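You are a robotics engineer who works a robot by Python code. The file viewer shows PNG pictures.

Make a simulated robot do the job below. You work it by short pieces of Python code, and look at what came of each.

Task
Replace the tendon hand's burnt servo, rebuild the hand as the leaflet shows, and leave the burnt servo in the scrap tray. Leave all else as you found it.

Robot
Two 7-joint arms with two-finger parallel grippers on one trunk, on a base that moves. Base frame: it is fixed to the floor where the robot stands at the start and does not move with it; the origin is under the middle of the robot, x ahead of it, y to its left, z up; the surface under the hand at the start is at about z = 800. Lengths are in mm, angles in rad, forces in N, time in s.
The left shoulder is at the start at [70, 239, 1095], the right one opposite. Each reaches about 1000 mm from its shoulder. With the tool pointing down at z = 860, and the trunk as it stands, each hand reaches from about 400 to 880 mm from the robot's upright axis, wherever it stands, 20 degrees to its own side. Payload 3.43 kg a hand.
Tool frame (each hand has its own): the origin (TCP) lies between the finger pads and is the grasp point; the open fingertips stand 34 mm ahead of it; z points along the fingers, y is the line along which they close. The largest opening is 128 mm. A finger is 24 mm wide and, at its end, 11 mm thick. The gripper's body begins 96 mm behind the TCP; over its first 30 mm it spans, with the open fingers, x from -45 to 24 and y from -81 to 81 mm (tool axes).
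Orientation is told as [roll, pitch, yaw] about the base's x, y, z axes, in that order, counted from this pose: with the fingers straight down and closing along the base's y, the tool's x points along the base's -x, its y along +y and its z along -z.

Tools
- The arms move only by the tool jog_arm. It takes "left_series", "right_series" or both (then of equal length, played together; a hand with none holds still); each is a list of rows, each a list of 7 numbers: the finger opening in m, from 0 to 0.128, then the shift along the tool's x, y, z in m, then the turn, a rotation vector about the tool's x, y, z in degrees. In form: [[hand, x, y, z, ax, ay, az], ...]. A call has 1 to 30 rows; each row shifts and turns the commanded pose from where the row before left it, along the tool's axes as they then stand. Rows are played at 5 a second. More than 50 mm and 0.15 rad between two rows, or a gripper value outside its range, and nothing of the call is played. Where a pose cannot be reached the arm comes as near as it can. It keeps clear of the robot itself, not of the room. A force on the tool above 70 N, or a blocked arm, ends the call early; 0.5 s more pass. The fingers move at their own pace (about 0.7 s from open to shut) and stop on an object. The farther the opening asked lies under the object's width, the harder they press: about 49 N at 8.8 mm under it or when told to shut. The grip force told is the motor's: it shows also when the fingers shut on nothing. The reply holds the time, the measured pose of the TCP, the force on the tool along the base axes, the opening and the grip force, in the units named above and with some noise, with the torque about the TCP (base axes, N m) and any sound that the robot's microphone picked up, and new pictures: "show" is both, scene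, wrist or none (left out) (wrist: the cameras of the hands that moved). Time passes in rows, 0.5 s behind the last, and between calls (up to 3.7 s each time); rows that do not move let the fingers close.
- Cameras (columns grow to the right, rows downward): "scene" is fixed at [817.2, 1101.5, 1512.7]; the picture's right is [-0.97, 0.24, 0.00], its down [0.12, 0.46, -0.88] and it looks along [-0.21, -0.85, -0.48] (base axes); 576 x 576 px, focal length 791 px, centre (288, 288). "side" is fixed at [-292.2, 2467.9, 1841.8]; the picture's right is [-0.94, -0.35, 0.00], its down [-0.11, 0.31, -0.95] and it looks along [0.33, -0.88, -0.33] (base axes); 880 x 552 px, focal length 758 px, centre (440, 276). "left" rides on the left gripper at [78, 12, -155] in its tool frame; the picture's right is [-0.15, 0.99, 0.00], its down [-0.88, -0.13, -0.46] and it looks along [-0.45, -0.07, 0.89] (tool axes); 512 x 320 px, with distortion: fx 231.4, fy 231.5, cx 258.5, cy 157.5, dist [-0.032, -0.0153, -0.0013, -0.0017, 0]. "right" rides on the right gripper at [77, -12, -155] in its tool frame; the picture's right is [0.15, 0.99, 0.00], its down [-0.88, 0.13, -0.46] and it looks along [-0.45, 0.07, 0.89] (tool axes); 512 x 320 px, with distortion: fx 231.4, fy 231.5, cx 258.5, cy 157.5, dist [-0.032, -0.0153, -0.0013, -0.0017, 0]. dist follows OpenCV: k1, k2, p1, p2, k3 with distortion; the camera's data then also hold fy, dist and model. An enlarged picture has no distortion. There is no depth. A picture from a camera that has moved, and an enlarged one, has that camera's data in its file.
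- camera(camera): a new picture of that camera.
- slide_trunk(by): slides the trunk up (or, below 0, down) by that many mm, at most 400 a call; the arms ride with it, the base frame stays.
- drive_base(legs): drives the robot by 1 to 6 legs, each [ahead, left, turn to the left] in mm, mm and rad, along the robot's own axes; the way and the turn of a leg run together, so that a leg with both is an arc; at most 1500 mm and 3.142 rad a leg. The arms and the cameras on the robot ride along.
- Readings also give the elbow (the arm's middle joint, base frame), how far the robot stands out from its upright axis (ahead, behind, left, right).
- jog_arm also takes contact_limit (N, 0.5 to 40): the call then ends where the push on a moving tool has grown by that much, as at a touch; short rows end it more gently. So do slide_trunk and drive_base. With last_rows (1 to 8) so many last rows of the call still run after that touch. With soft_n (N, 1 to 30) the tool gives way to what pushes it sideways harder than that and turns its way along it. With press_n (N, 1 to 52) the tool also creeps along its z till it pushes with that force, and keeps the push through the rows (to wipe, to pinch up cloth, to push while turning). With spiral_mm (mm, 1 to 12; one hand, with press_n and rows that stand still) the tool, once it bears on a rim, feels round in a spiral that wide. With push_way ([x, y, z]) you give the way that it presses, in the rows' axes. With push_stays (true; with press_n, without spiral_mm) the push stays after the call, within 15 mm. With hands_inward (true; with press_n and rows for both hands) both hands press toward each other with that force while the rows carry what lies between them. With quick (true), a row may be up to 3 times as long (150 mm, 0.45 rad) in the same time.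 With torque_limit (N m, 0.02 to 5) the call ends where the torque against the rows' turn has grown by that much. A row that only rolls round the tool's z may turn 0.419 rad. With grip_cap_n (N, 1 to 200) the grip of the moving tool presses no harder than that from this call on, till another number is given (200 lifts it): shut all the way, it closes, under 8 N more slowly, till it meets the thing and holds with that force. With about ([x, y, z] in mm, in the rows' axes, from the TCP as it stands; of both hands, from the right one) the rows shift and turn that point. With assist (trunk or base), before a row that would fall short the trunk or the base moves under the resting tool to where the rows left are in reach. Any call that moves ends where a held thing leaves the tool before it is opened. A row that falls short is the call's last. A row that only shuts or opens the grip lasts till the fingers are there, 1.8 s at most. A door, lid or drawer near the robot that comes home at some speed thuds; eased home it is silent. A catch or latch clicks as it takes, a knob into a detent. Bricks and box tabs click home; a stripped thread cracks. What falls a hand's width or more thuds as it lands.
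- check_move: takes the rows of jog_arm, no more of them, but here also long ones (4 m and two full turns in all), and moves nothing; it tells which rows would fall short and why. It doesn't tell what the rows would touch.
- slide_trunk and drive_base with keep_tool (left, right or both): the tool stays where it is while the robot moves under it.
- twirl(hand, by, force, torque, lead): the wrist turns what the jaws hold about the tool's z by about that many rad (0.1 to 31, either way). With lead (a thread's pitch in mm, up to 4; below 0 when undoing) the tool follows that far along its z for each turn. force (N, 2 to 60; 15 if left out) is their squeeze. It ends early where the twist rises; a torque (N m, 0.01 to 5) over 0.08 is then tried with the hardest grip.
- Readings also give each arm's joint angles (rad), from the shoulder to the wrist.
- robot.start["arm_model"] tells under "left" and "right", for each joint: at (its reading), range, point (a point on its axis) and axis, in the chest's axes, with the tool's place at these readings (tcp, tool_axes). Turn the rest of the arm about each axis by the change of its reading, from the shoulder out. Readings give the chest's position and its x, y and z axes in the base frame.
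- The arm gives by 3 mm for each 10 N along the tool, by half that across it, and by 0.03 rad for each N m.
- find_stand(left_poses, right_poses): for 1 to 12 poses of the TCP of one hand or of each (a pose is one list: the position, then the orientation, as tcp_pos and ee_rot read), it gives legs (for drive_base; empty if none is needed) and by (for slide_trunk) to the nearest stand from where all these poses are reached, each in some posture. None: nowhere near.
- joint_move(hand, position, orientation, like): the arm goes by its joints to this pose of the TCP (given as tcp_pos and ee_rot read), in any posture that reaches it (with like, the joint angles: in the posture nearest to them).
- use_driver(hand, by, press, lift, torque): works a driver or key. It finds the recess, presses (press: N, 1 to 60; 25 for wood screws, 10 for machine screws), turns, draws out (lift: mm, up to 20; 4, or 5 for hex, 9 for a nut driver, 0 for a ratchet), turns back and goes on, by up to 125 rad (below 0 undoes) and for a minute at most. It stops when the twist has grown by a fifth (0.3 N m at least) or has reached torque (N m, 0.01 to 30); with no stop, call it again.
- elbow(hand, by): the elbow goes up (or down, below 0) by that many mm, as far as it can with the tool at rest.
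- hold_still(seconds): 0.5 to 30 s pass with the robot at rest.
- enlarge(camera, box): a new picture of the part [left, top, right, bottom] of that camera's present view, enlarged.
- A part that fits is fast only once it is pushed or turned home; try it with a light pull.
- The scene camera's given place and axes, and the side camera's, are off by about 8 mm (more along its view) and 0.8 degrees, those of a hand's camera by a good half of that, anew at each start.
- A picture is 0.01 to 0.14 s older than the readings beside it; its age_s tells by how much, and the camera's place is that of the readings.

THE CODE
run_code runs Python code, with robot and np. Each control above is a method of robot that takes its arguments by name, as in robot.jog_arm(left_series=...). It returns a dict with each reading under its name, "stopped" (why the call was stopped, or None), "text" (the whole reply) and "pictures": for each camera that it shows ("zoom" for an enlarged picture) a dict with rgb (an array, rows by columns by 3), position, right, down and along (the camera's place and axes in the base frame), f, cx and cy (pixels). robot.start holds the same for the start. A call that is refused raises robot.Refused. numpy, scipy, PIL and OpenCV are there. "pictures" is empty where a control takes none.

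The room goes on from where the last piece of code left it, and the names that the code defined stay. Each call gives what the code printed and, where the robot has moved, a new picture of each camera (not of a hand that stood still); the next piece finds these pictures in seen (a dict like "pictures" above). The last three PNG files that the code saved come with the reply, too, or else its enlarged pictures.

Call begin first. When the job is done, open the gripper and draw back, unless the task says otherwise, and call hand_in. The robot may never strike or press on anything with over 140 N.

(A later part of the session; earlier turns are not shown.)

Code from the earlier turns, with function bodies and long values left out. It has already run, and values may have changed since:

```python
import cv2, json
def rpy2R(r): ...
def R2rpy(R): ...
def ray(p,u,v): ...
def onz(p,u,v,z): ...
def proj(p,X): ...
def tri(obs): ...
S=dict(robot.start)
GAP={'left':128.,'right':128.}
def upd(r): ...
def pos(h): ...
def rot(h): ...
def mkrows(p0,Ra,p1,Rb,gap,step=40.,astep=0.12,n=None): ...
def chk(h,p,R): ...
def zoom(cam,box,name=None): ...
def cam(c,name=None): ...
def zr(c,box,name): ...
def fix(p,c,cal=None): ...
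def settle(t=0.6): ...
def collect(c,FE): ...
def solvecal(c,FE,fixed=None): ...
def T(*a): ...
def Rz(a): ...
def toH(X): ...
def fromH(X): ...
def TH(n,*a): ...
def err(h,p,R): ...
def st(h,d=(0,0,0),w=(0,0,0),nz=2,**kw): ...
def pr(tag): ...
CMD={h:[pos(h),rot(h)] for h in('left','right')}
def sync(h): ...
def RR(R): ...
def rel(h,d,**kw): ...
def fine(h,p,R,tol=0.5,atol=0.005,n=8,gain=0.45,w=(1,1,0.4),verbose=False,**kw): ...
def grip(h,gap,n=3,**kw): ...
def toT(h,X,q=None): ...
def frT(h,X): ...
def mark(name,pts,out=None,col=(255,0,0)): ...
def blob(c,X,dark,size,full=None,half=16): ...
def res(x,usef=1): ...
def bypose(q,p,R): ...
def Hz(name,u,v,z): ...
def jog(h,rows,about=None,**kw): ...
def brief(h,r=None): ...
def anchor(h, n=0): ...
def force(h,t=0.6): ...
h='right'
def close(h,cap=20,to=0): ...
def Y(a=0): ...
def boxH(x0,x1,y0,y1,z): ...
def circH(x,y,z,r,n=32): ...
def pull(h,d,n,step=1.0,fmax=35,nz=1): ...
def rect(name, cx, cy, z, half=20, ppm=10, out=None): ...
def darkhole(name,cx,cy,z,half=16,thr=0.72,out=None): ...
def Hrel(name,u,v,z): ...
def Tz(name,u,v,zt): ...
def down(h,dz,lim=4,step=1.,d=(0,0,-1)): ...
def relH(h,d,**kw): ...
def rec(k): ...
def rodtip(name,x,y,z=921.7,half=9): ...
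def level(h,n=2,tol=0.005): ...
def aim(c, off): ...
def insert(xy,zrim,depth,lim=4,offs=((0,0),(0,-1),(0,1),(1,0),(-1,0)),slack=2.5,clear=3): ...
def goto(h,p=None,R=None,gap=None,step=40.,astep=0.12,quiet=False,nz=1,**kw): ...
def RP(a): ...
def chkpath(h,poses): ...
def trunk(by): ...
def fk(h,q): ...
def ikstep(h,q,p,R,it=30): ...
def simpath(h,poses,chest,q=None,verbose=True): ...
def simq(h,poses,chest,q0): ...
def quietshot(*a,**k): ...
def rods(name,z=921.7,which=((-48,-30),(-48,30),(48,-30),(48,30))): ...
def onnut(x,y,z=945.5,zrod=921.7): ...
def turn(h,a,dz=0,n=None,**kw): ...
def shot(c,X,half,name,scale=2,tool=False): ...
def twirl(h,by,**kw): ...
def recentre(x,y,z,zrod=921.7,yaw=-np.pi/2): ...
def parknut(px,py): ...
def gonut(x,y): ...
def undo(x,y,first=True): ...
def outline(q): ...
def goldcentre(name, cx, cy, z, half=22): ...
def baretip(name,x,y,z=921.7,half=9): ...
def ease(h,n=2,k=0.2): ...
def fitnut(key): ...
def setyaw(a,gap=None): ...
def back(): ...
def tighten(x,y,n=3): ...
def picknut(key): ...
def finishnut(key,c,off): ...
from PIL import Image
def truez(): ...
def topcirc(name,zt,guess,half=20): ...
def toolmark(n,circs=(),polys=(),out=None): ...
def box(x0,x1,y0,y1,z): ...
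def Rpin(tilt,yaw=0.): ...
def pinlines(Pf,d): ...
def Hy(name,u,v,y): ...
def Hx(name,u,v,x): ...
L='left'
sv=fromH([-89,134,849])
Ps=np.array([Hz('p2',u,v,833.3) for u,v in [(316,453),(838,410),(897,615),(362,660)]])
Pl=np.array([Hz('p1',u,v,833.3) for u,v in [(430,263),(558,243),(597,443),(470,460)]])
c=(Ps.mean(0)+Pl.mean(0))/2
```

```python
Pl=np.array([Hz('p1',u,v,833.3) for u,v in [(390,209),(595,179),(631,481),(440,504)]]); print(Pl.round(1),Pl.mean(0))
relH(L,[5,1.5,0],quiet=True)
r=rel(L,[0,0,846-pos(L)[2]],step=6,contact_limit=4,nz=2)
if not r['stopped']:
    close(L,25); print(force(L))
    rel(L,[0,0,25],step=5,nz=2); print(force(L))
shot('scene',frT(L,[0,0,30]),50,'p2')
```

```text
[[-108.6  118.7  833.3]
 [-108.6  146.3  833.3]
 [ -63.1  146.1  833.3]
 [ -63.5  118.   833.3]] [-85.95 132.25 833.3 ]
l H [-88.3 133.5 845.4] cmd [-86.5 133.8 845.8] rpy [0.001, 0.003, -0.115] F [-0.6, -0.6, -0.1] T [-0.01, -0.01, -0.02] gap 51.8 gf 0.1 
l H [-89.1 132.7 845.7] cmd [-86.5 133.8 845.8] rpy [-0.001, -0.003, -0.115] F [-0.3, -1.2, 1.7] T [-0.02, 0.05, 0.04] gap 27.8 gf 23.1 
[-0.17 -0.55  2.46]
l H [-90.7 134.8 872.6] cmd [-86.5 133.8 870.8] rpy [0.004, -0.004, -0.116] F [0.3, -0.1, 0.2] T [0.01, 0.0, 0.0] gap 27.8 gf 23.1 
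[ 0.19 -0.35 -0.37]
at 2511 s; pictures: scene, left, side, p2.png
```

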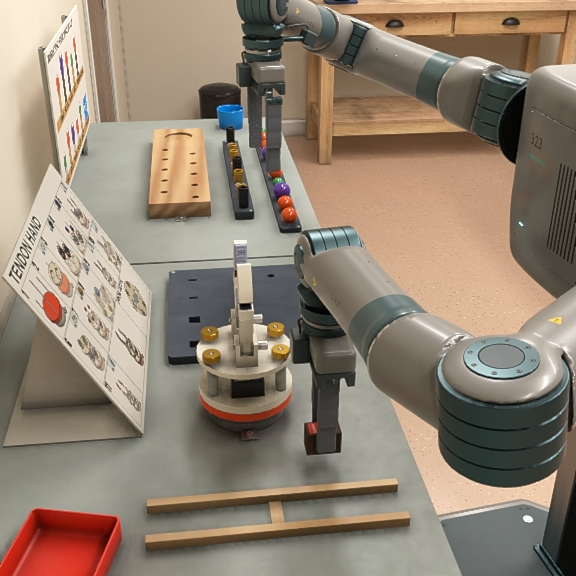

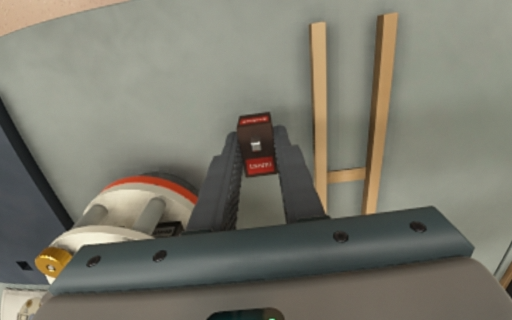

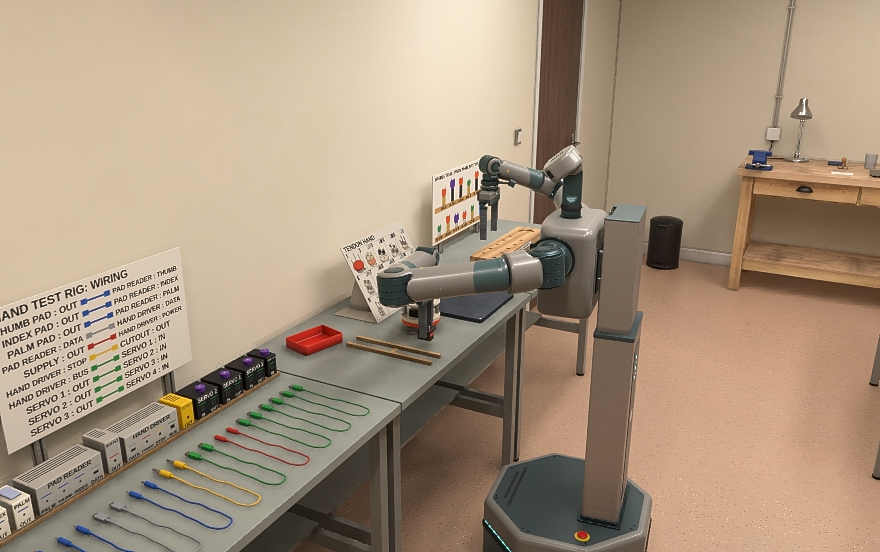

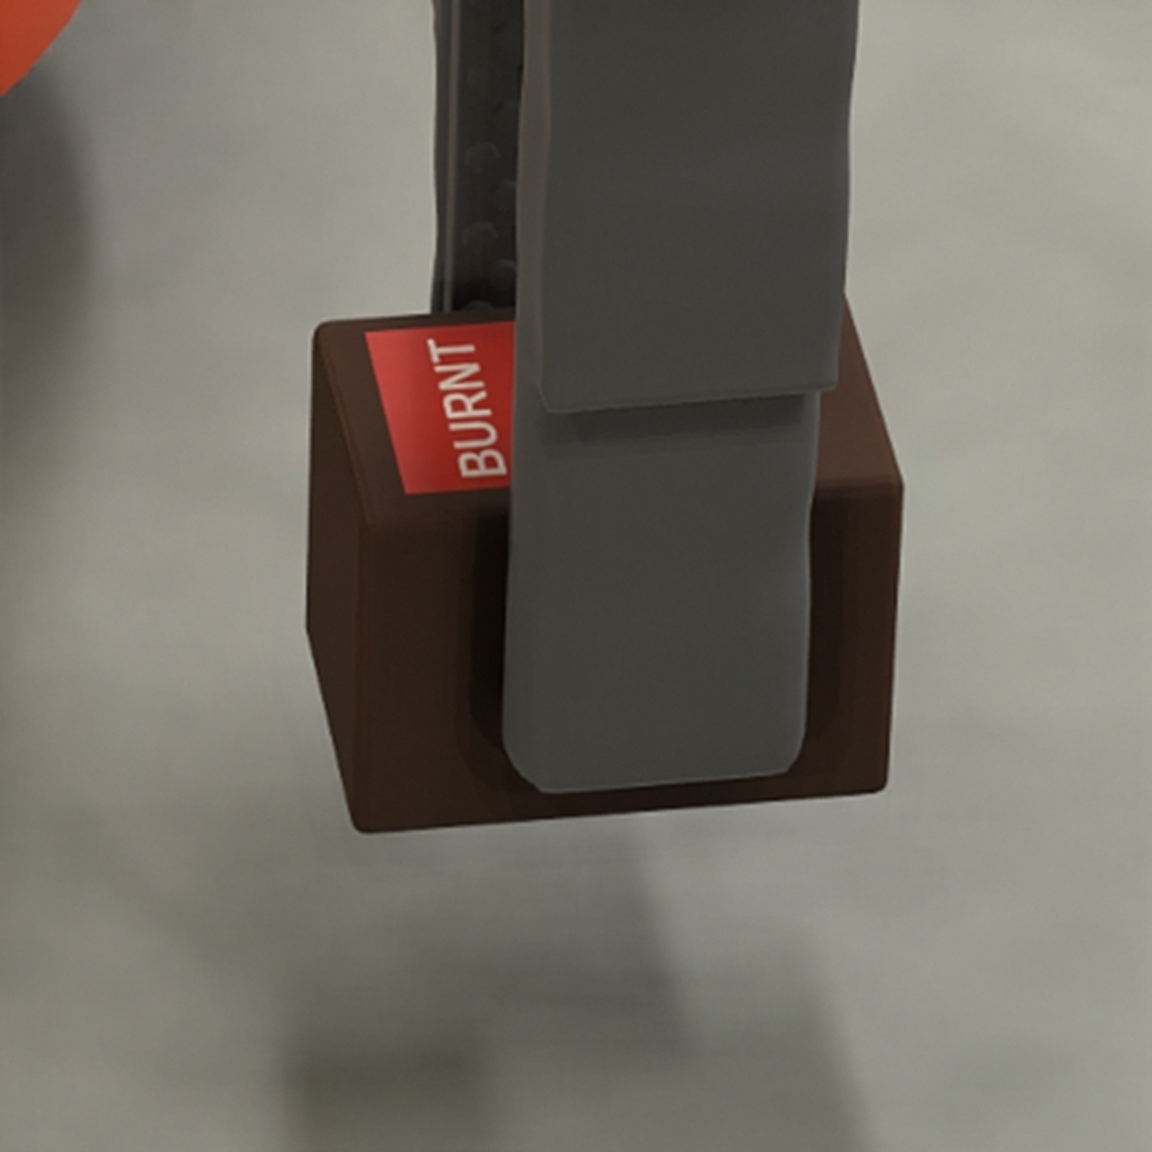

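```python
goto(L,sv+[0,20,100],Y(0),quiet=True,step=20)
goto(L,[570,440,960],Y(0),quiet=True,step=25)
goto(L,[885,437,950],[0,0,-0.347],step=25,nz=2); print(pos(L),S['left_elbow'])
shot(L,[893,435,815],110,'p1')
ax=np.array([0.34,0.94,0]); bx=np.array([0.94,-0.34,0]); c=np.array([893,435,830.])
mark('p1',[np.array([c+ax*77*a+bx*52*b for a,b in [(1,1),(1,-1),(-1,-1),(-1,1)]]), np.array([[*pos(L)[:2],803]+ax*14*a+bx*23*b for a,b in [(1,1),(1,-1),(-1,-1),(-1,1)]])],col=(0,255,0))
```

```text
l H [225.8 297.  950.9] cmd [227.5 296.8 950. ] rpy [0.001, -0.002, -0.353] F [-1.1, -0.3, -0.2] T [0.03, 0.02, 0.0] gap 27.8 gf 22.8 
[883.4 437.4 950.9] [549.8, 524.3, 1171.4]
at 2518 s; pictures: scene, left, side, p1.png
```

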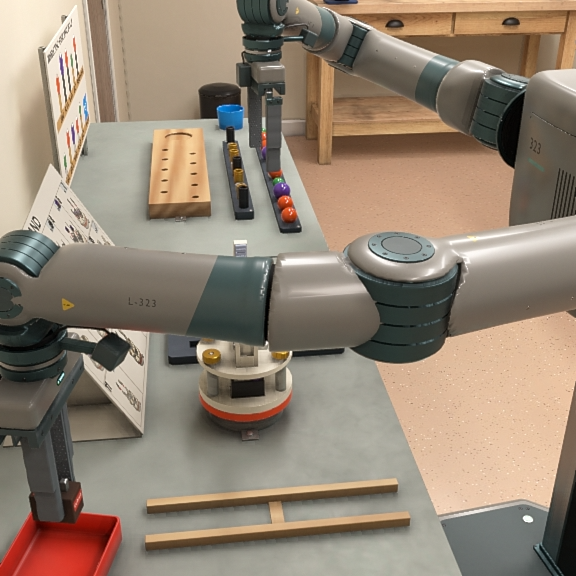

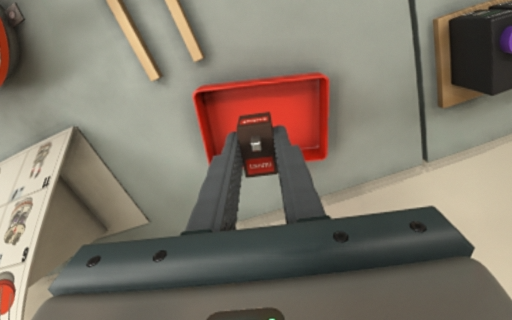

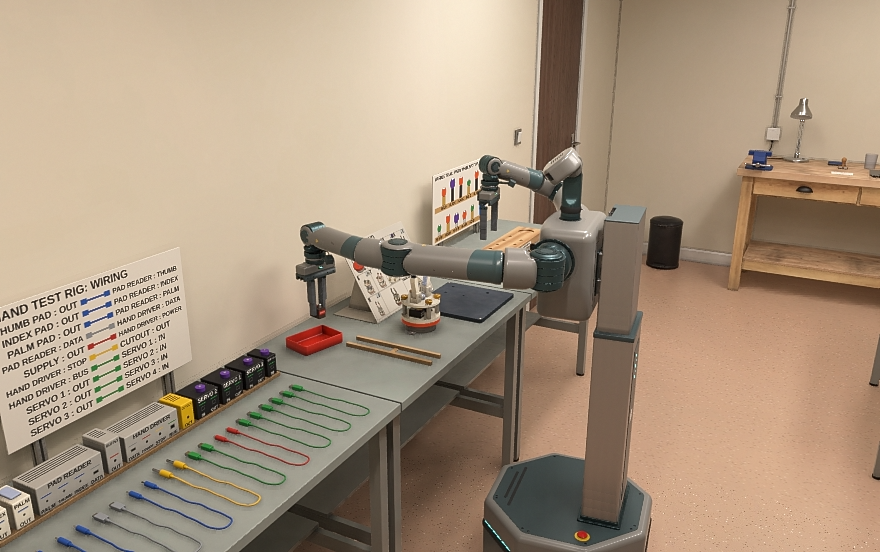

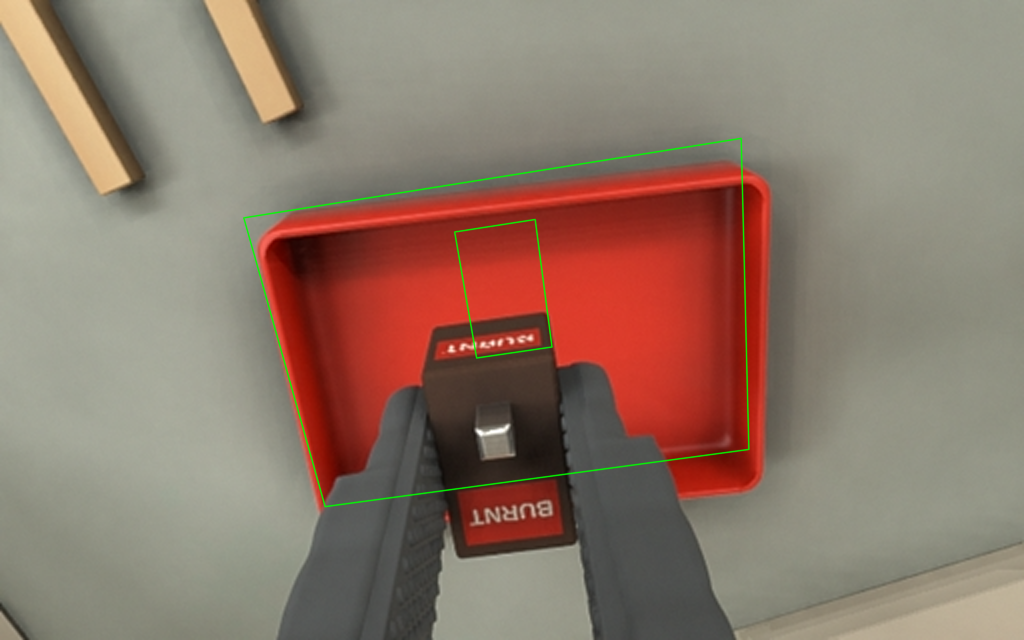

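```python
t=CMD[L][0]+bx*18+ax*3
chkpath(L,[(t,[0,0,-0.347]),([t[0],t[1],843],[0,0,-0.347])])
goto(L,t,step=10,quiet=True)
r=goto(L,[t[0],t[1],885],step=10,contact_limit=4,nz=2); print(pos(L))
shot(L,[t[0],t[1],815],100,'p1')
mark('p1',[np.array([[*pos(L)[:2],803]+ax*14*a+bx*23*b for a,b in [(1,1),(1,-1),(-1,-1),(-1,1)]])],col=(0,255,0))
```

```text
3 left hand would fall short: row 3 (row 3: the arm is stretched; short by 28.0 mm and 0.0 rad; the last pose is in reach with the trunk moved by -50.0 mm; with assist the robot looks for a place from which the rows are in reach)
l H [245.  294.1 885.9] cmd [245.7 295.6 885. ] rpy [0.001, 0.0, -0.353] F [0.0, 1.2, -0.3] T [0.0, -0.01, 0.03] gap 27.8 gf 22.8 
[902.1 432.3 885.9]
at 2523 s; pictures: scene, left, side, p1.png
```

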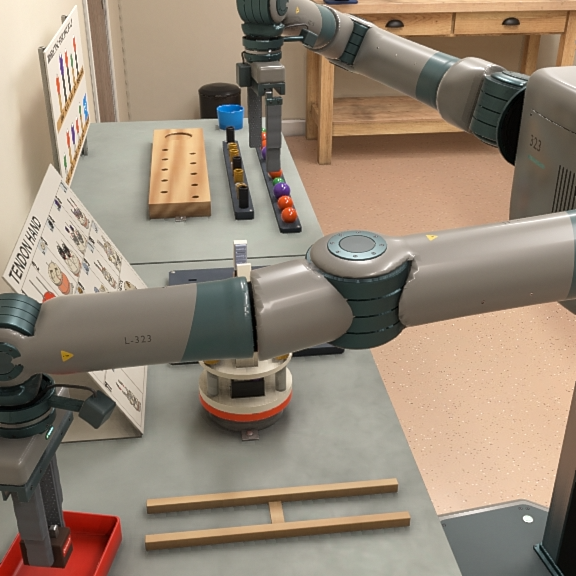

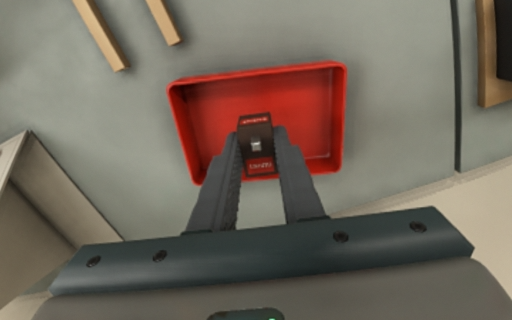

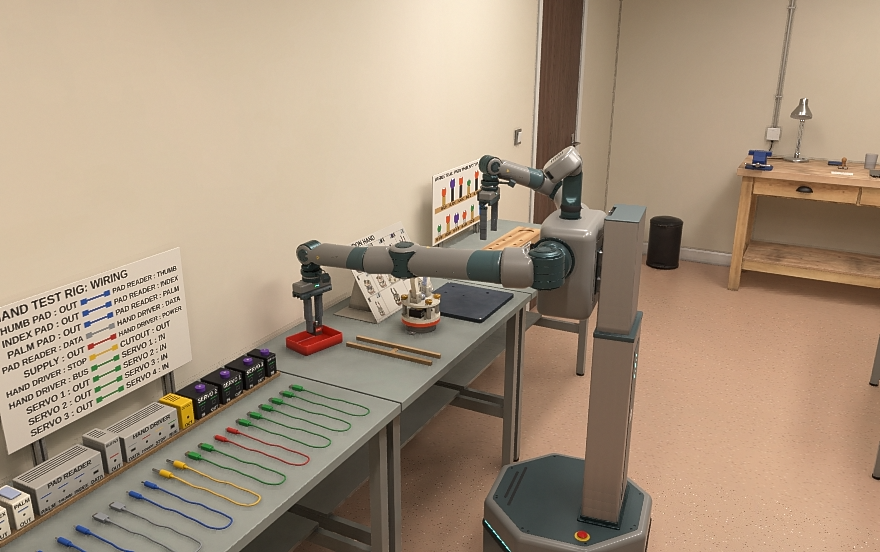

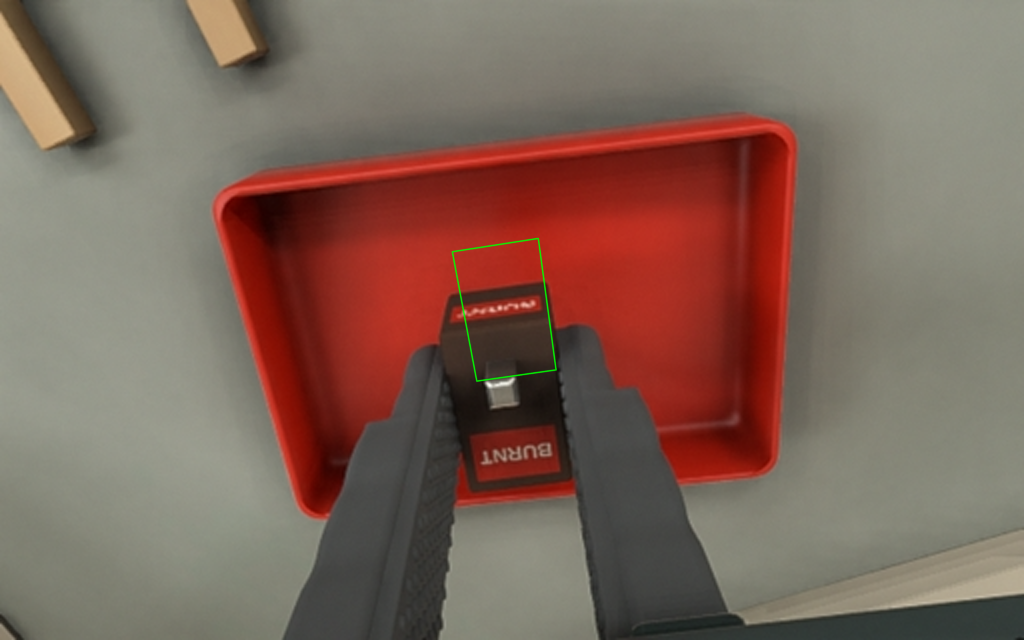

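```python
r=upd(robot.slide_trunk(by=-28,contact_limit=4)); print(r['stopped'],pos(L),S['left_contact_force'])
if not r['stopped']:
    settle(); print(pos(L),force(L))
    r=upd(robot.slide_trunk(by=-14,contact_limit=2.5)); print(r['stopped'],pos(L),S['left_contact_force'])
print(force(L),pos(L)); sync(L); sync('right')
shot(L,[t[0],t[1],815],100,'p1')
```

```text
None [902.4 433.1 858.2] [-0.4, 0.2, -1.3]
[902.3 433.3 857.9] [-0.02  0.02 -0.53]
the force on the tool changed by as much as was asked; the commanded pose is now the measured one [901.4 432.3 849.8] [0.0, -0.1, 0.2]
[ 0.17 -0.39  0.7 ] [901.3 432.5 849.8]
at 2529 s; pictures: scene, right, left, side, p1.png
```

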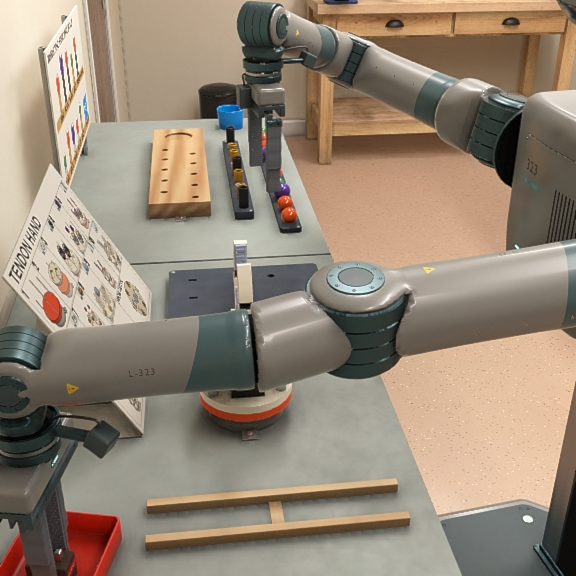

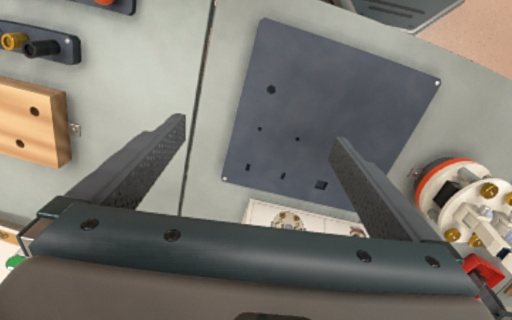

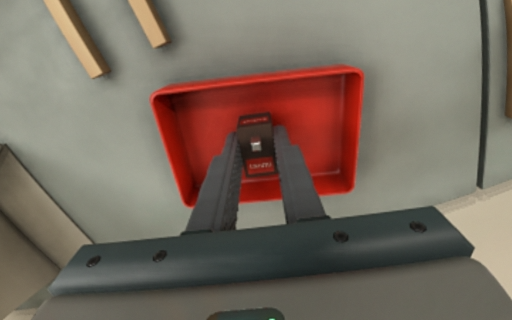

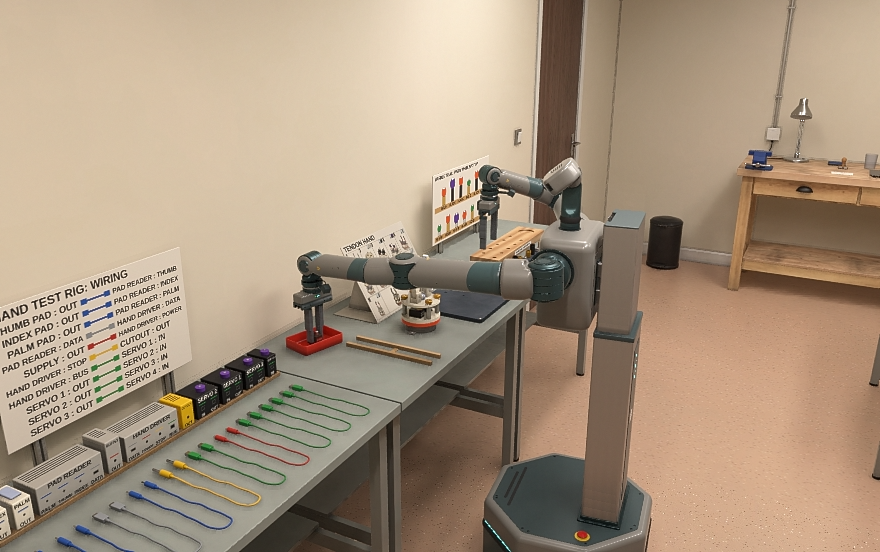

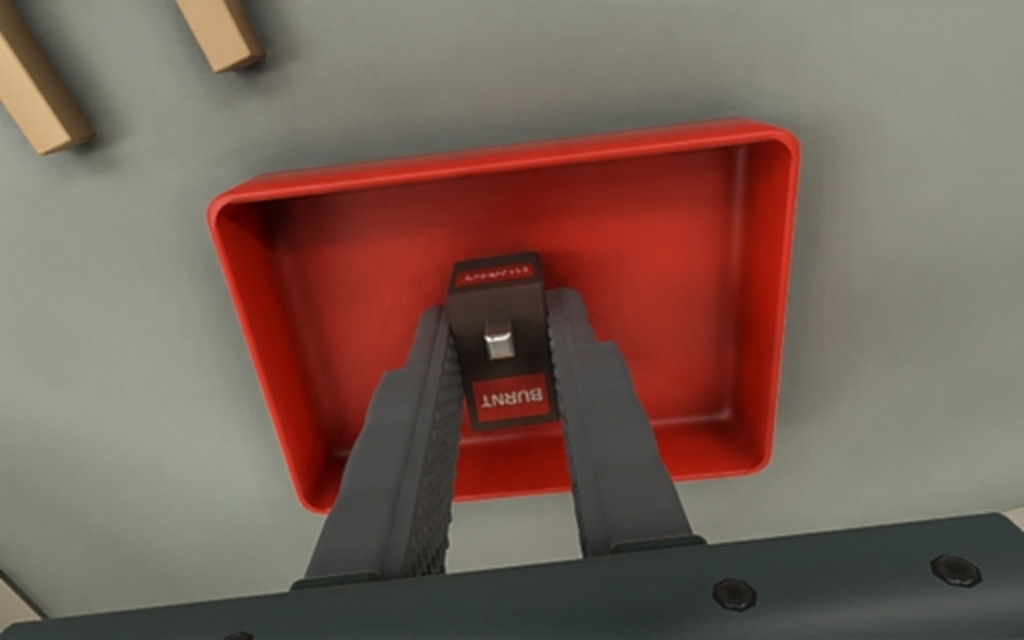

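```python
grip(L,52,5)
trunk(130); sync(L); sync('right')
shot(L,[t[0],t[1],815],100,'p1')
goto(L,[800,480,1080],[0,0,-0.2],step=25,quiet=True)
goto(L,[520,640,1180],[0,0,0],gap=128,step=35,nz=2)
shot('scene',[880,430,815],130,'p2')
```

```text
l H [244.4 294.2 849.7] cmd [244.2 294.2 849.8] rpy [0.001, 0.0, -0.353] F [-0.5, -0.4, 0.9] T [0.0, -0.02, -0.04] gap 51.5 gf 0.0 
None [66.0, 200.2, 1255.4] [-737.0, 203.0]
l H [-162.1  457.  1180.5] cmd [-158.6  456.1 1180. ] rpy [-0.001, -0.002, -0.003] F [-0.2, -0.1, 0.1] T [-0.06, 0.02, 0.03] gap 127.8 gf 0.0
at 2539 s; pictures: scene, right, left, side, p1.png, p2.png
```

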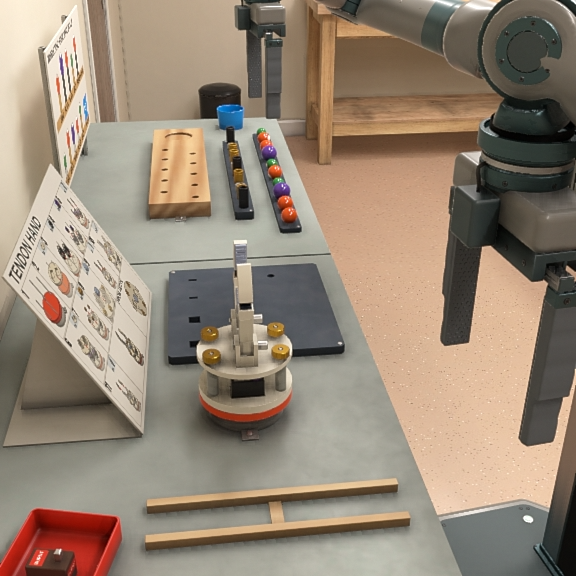

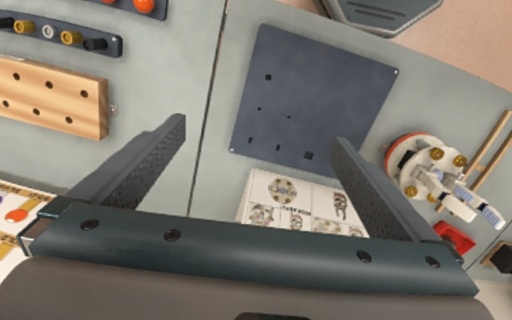

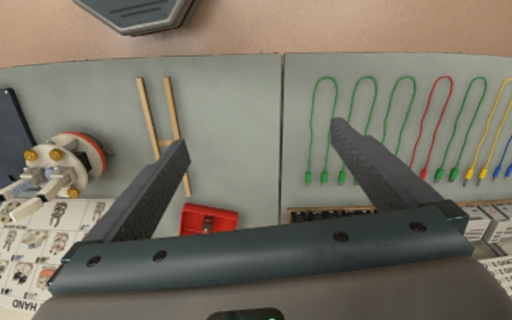

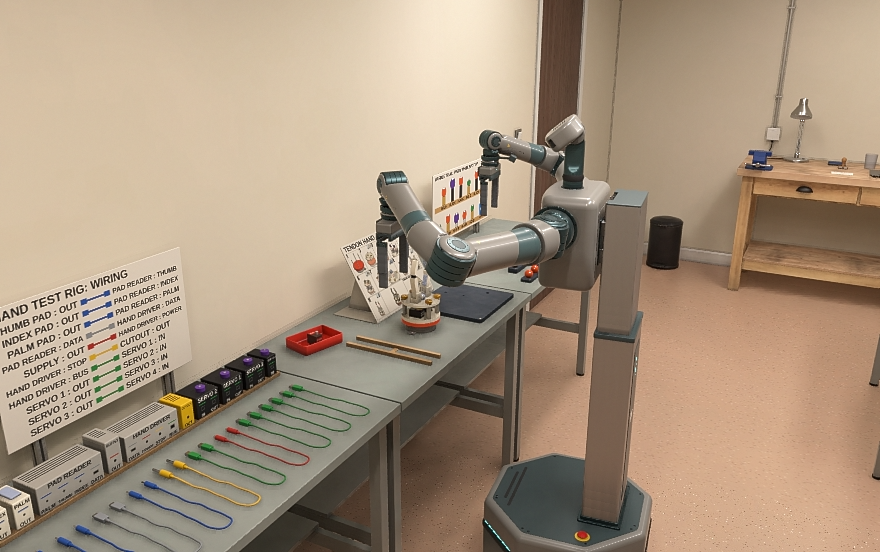

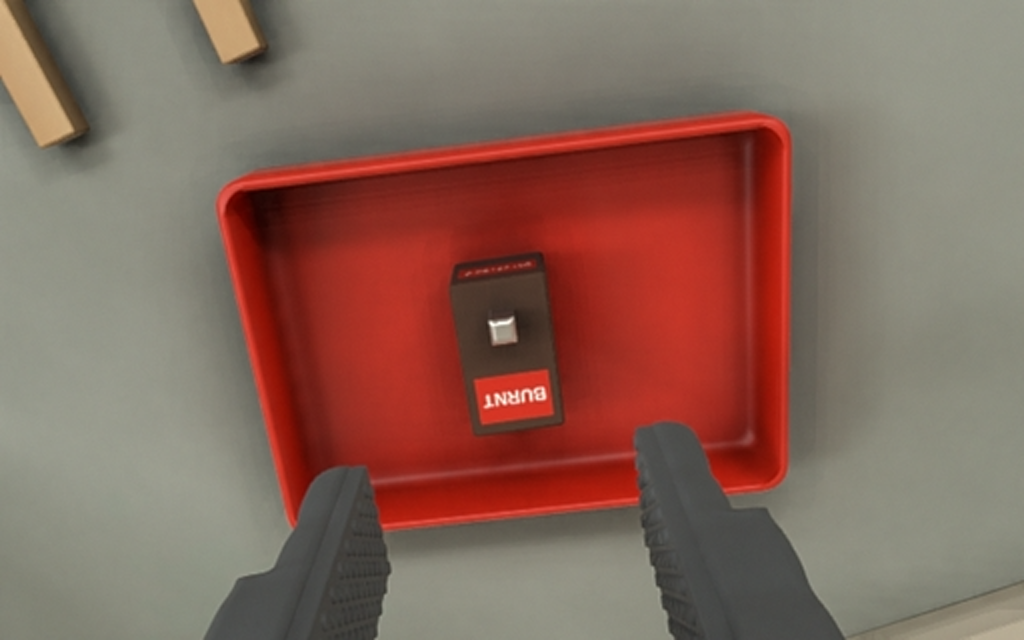

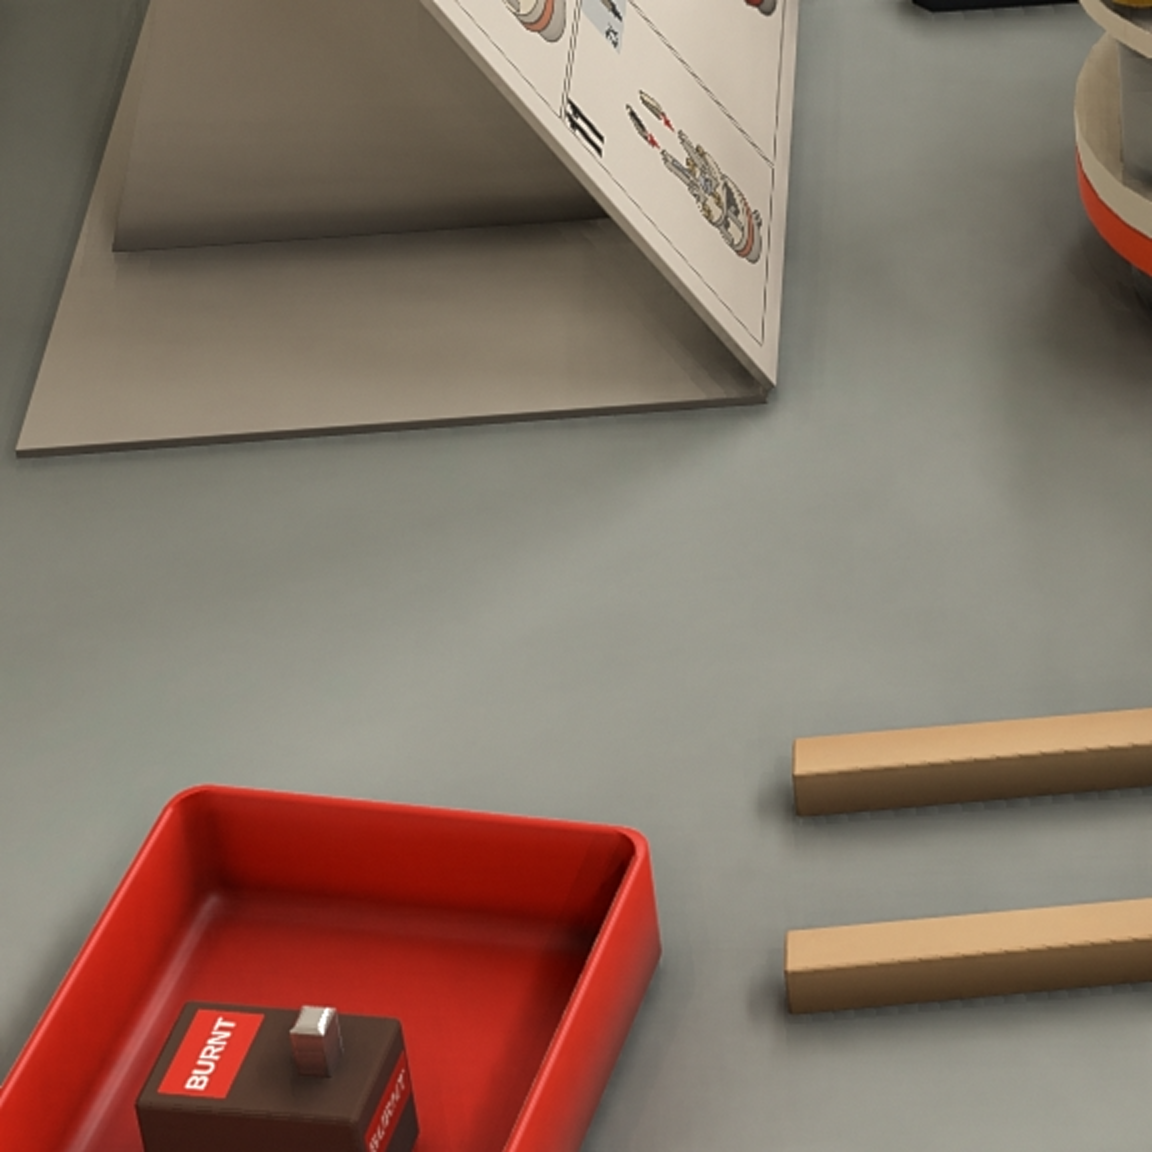

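```python
settle(2)
st=robot.start['pictures']
a=st['scene']['rgb']; b=robot.camera(camera='scene')['pictures']['scene']['rgb']
Image.fromarray(np.hstack([cv2.resize(x[100:576,0:420],None,fx=1.8,fy=1.8,interpolation=cv2.INTER_CUBIC) for x in (a,b)])).save('cmp1.png')
if 'side' in st:
    a=st['side']['rgb']; b=robot.camera(camera='side')['pictures']['side']['rgb']
    Image.fromarray(np.vstack([cv2.resize(x[200:552,0:560],None,fx=1.8,fy=1.8,interpolation=cv2.INTER_CUBIC) for x in (a,b)])).save('cmp2.png')
shot('right',fromH([0,0,940]),150,'p1')
brief('right'); brief('left')
```

```text
r H [ -73.7 -410.  1174.7] cmd [ -73.5 -410.7 1172.6] rpy [0.0, -0.002, 0.0] F [-0.5, -0.6, 0.0] T [0.01, 0.02, 0.02] gap 128.3 gf 0.2 
l H [-162.   457.4 1180.8] cmd [-158.6  456.1 1180. ] rpy [-0.001, -0.002, -0.003] F [0.4, -0.4, 0.7] T [0.01, 0.03, 0.05] gap 127.8 gf 0.0
at 2541 s; pictures: scene, side, cmp1.png, cmp2.png, p1.png
```

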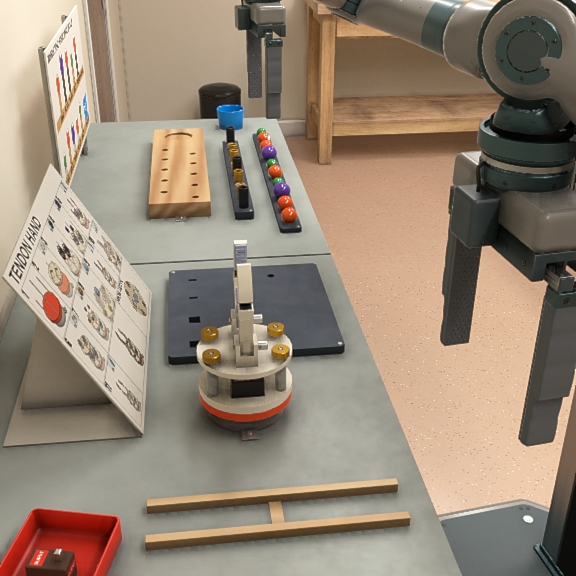

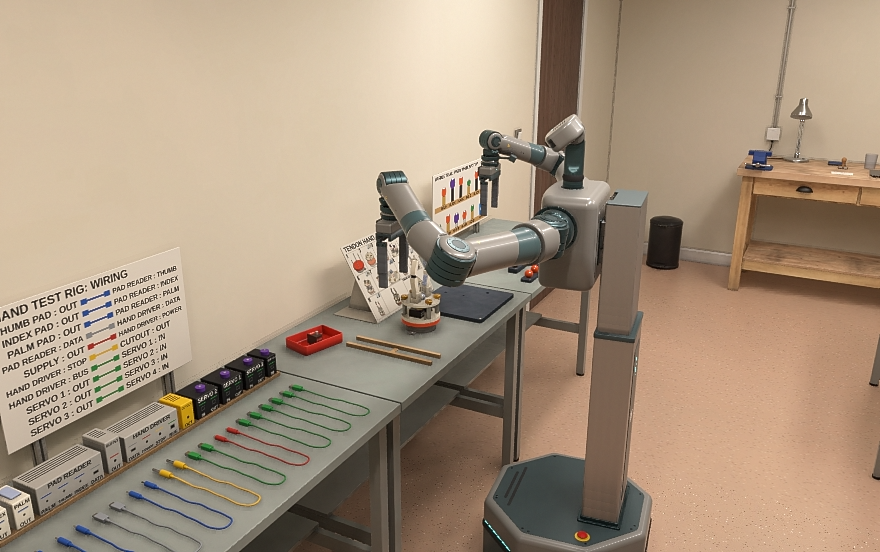

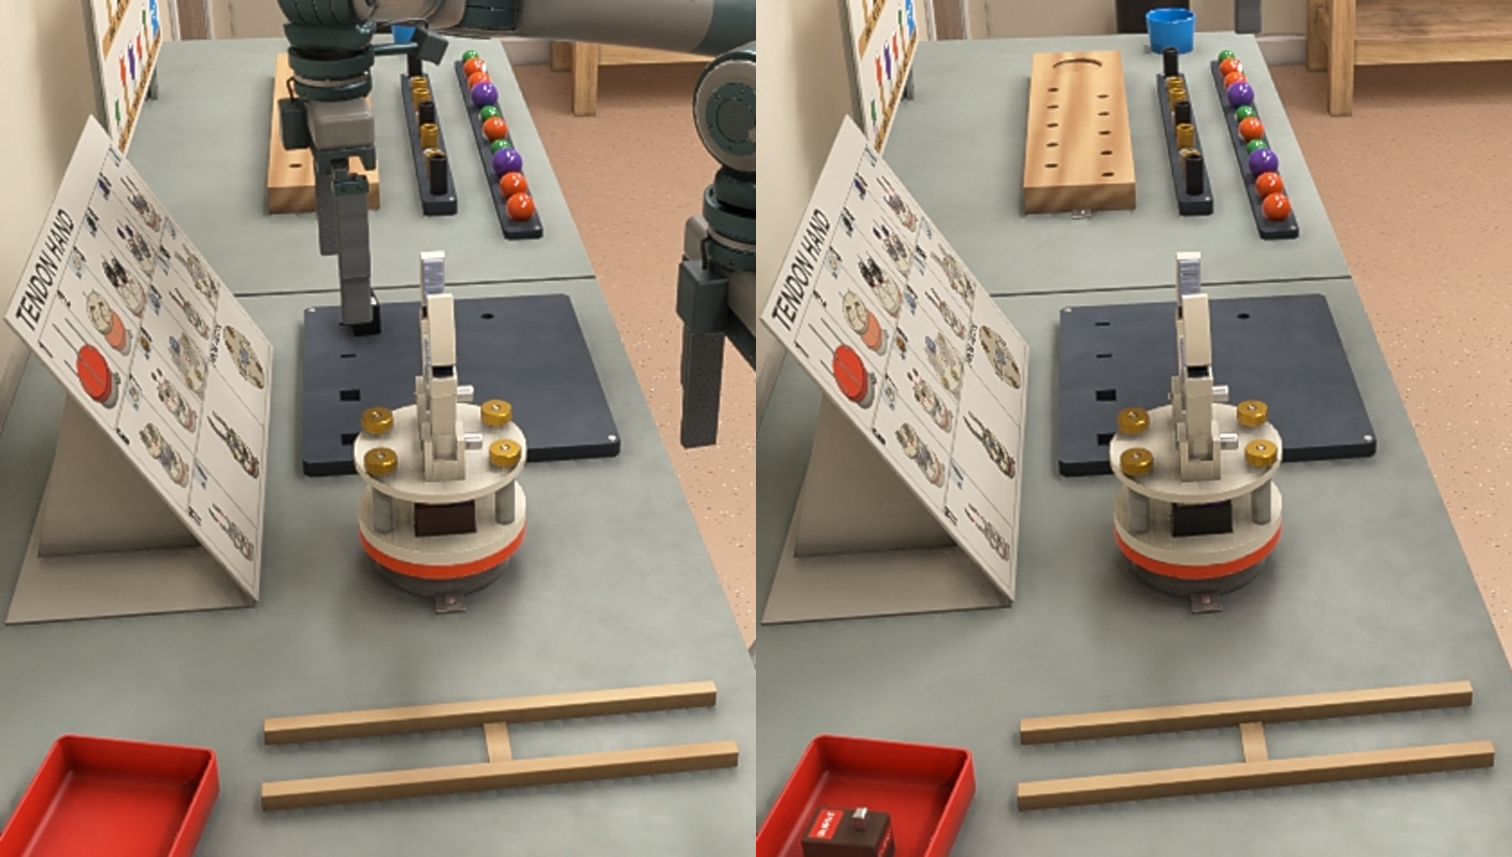

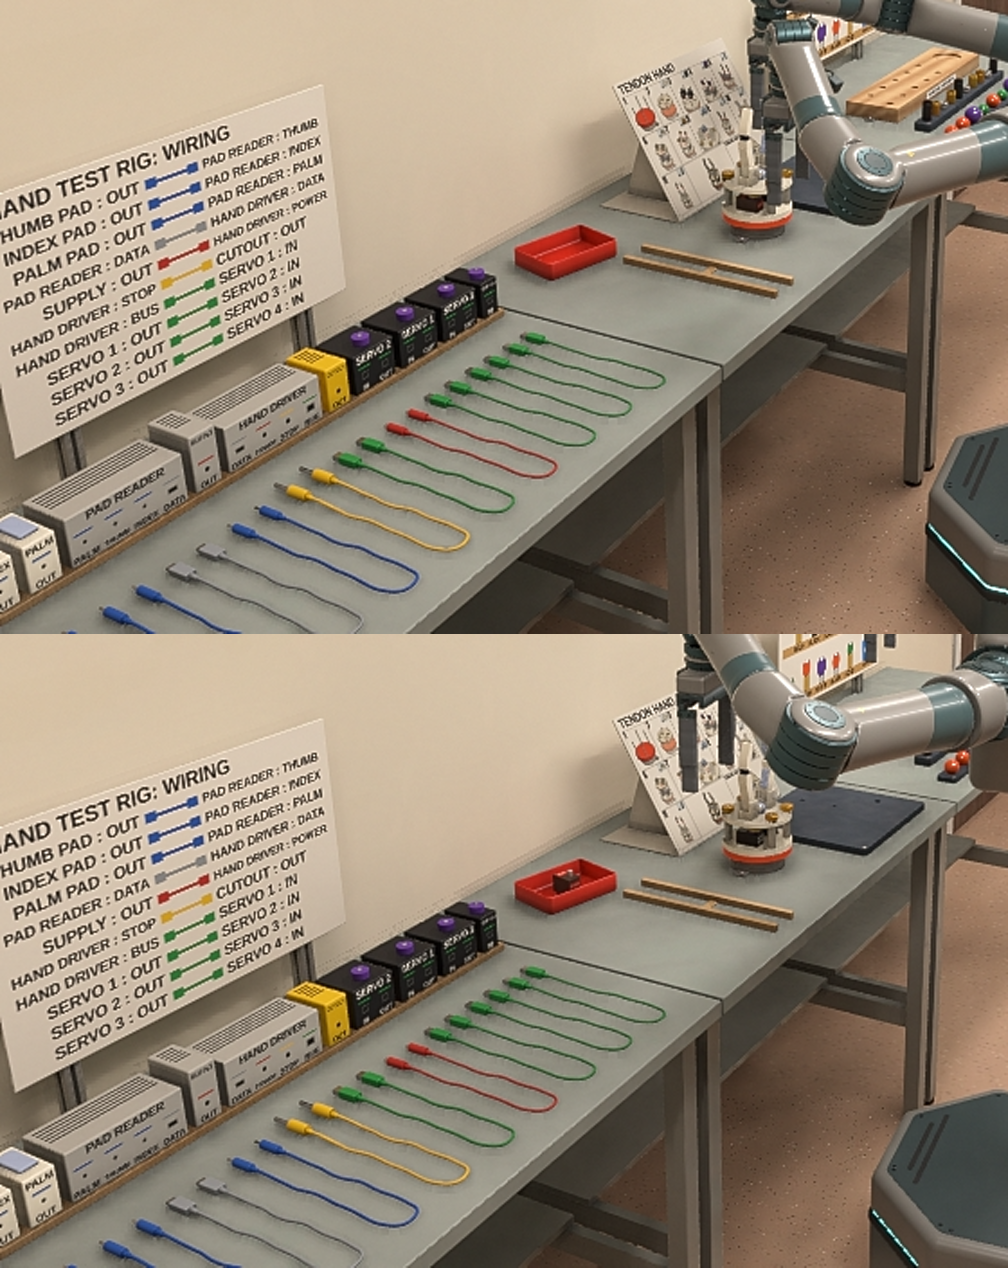

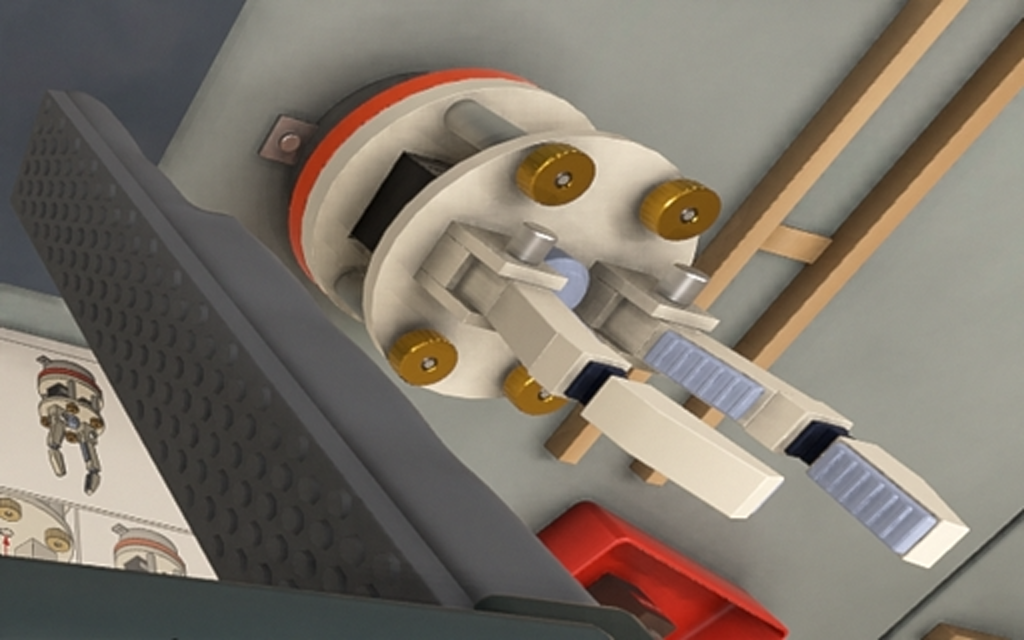

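Request:
hand_in()

```text
Handed in.
```

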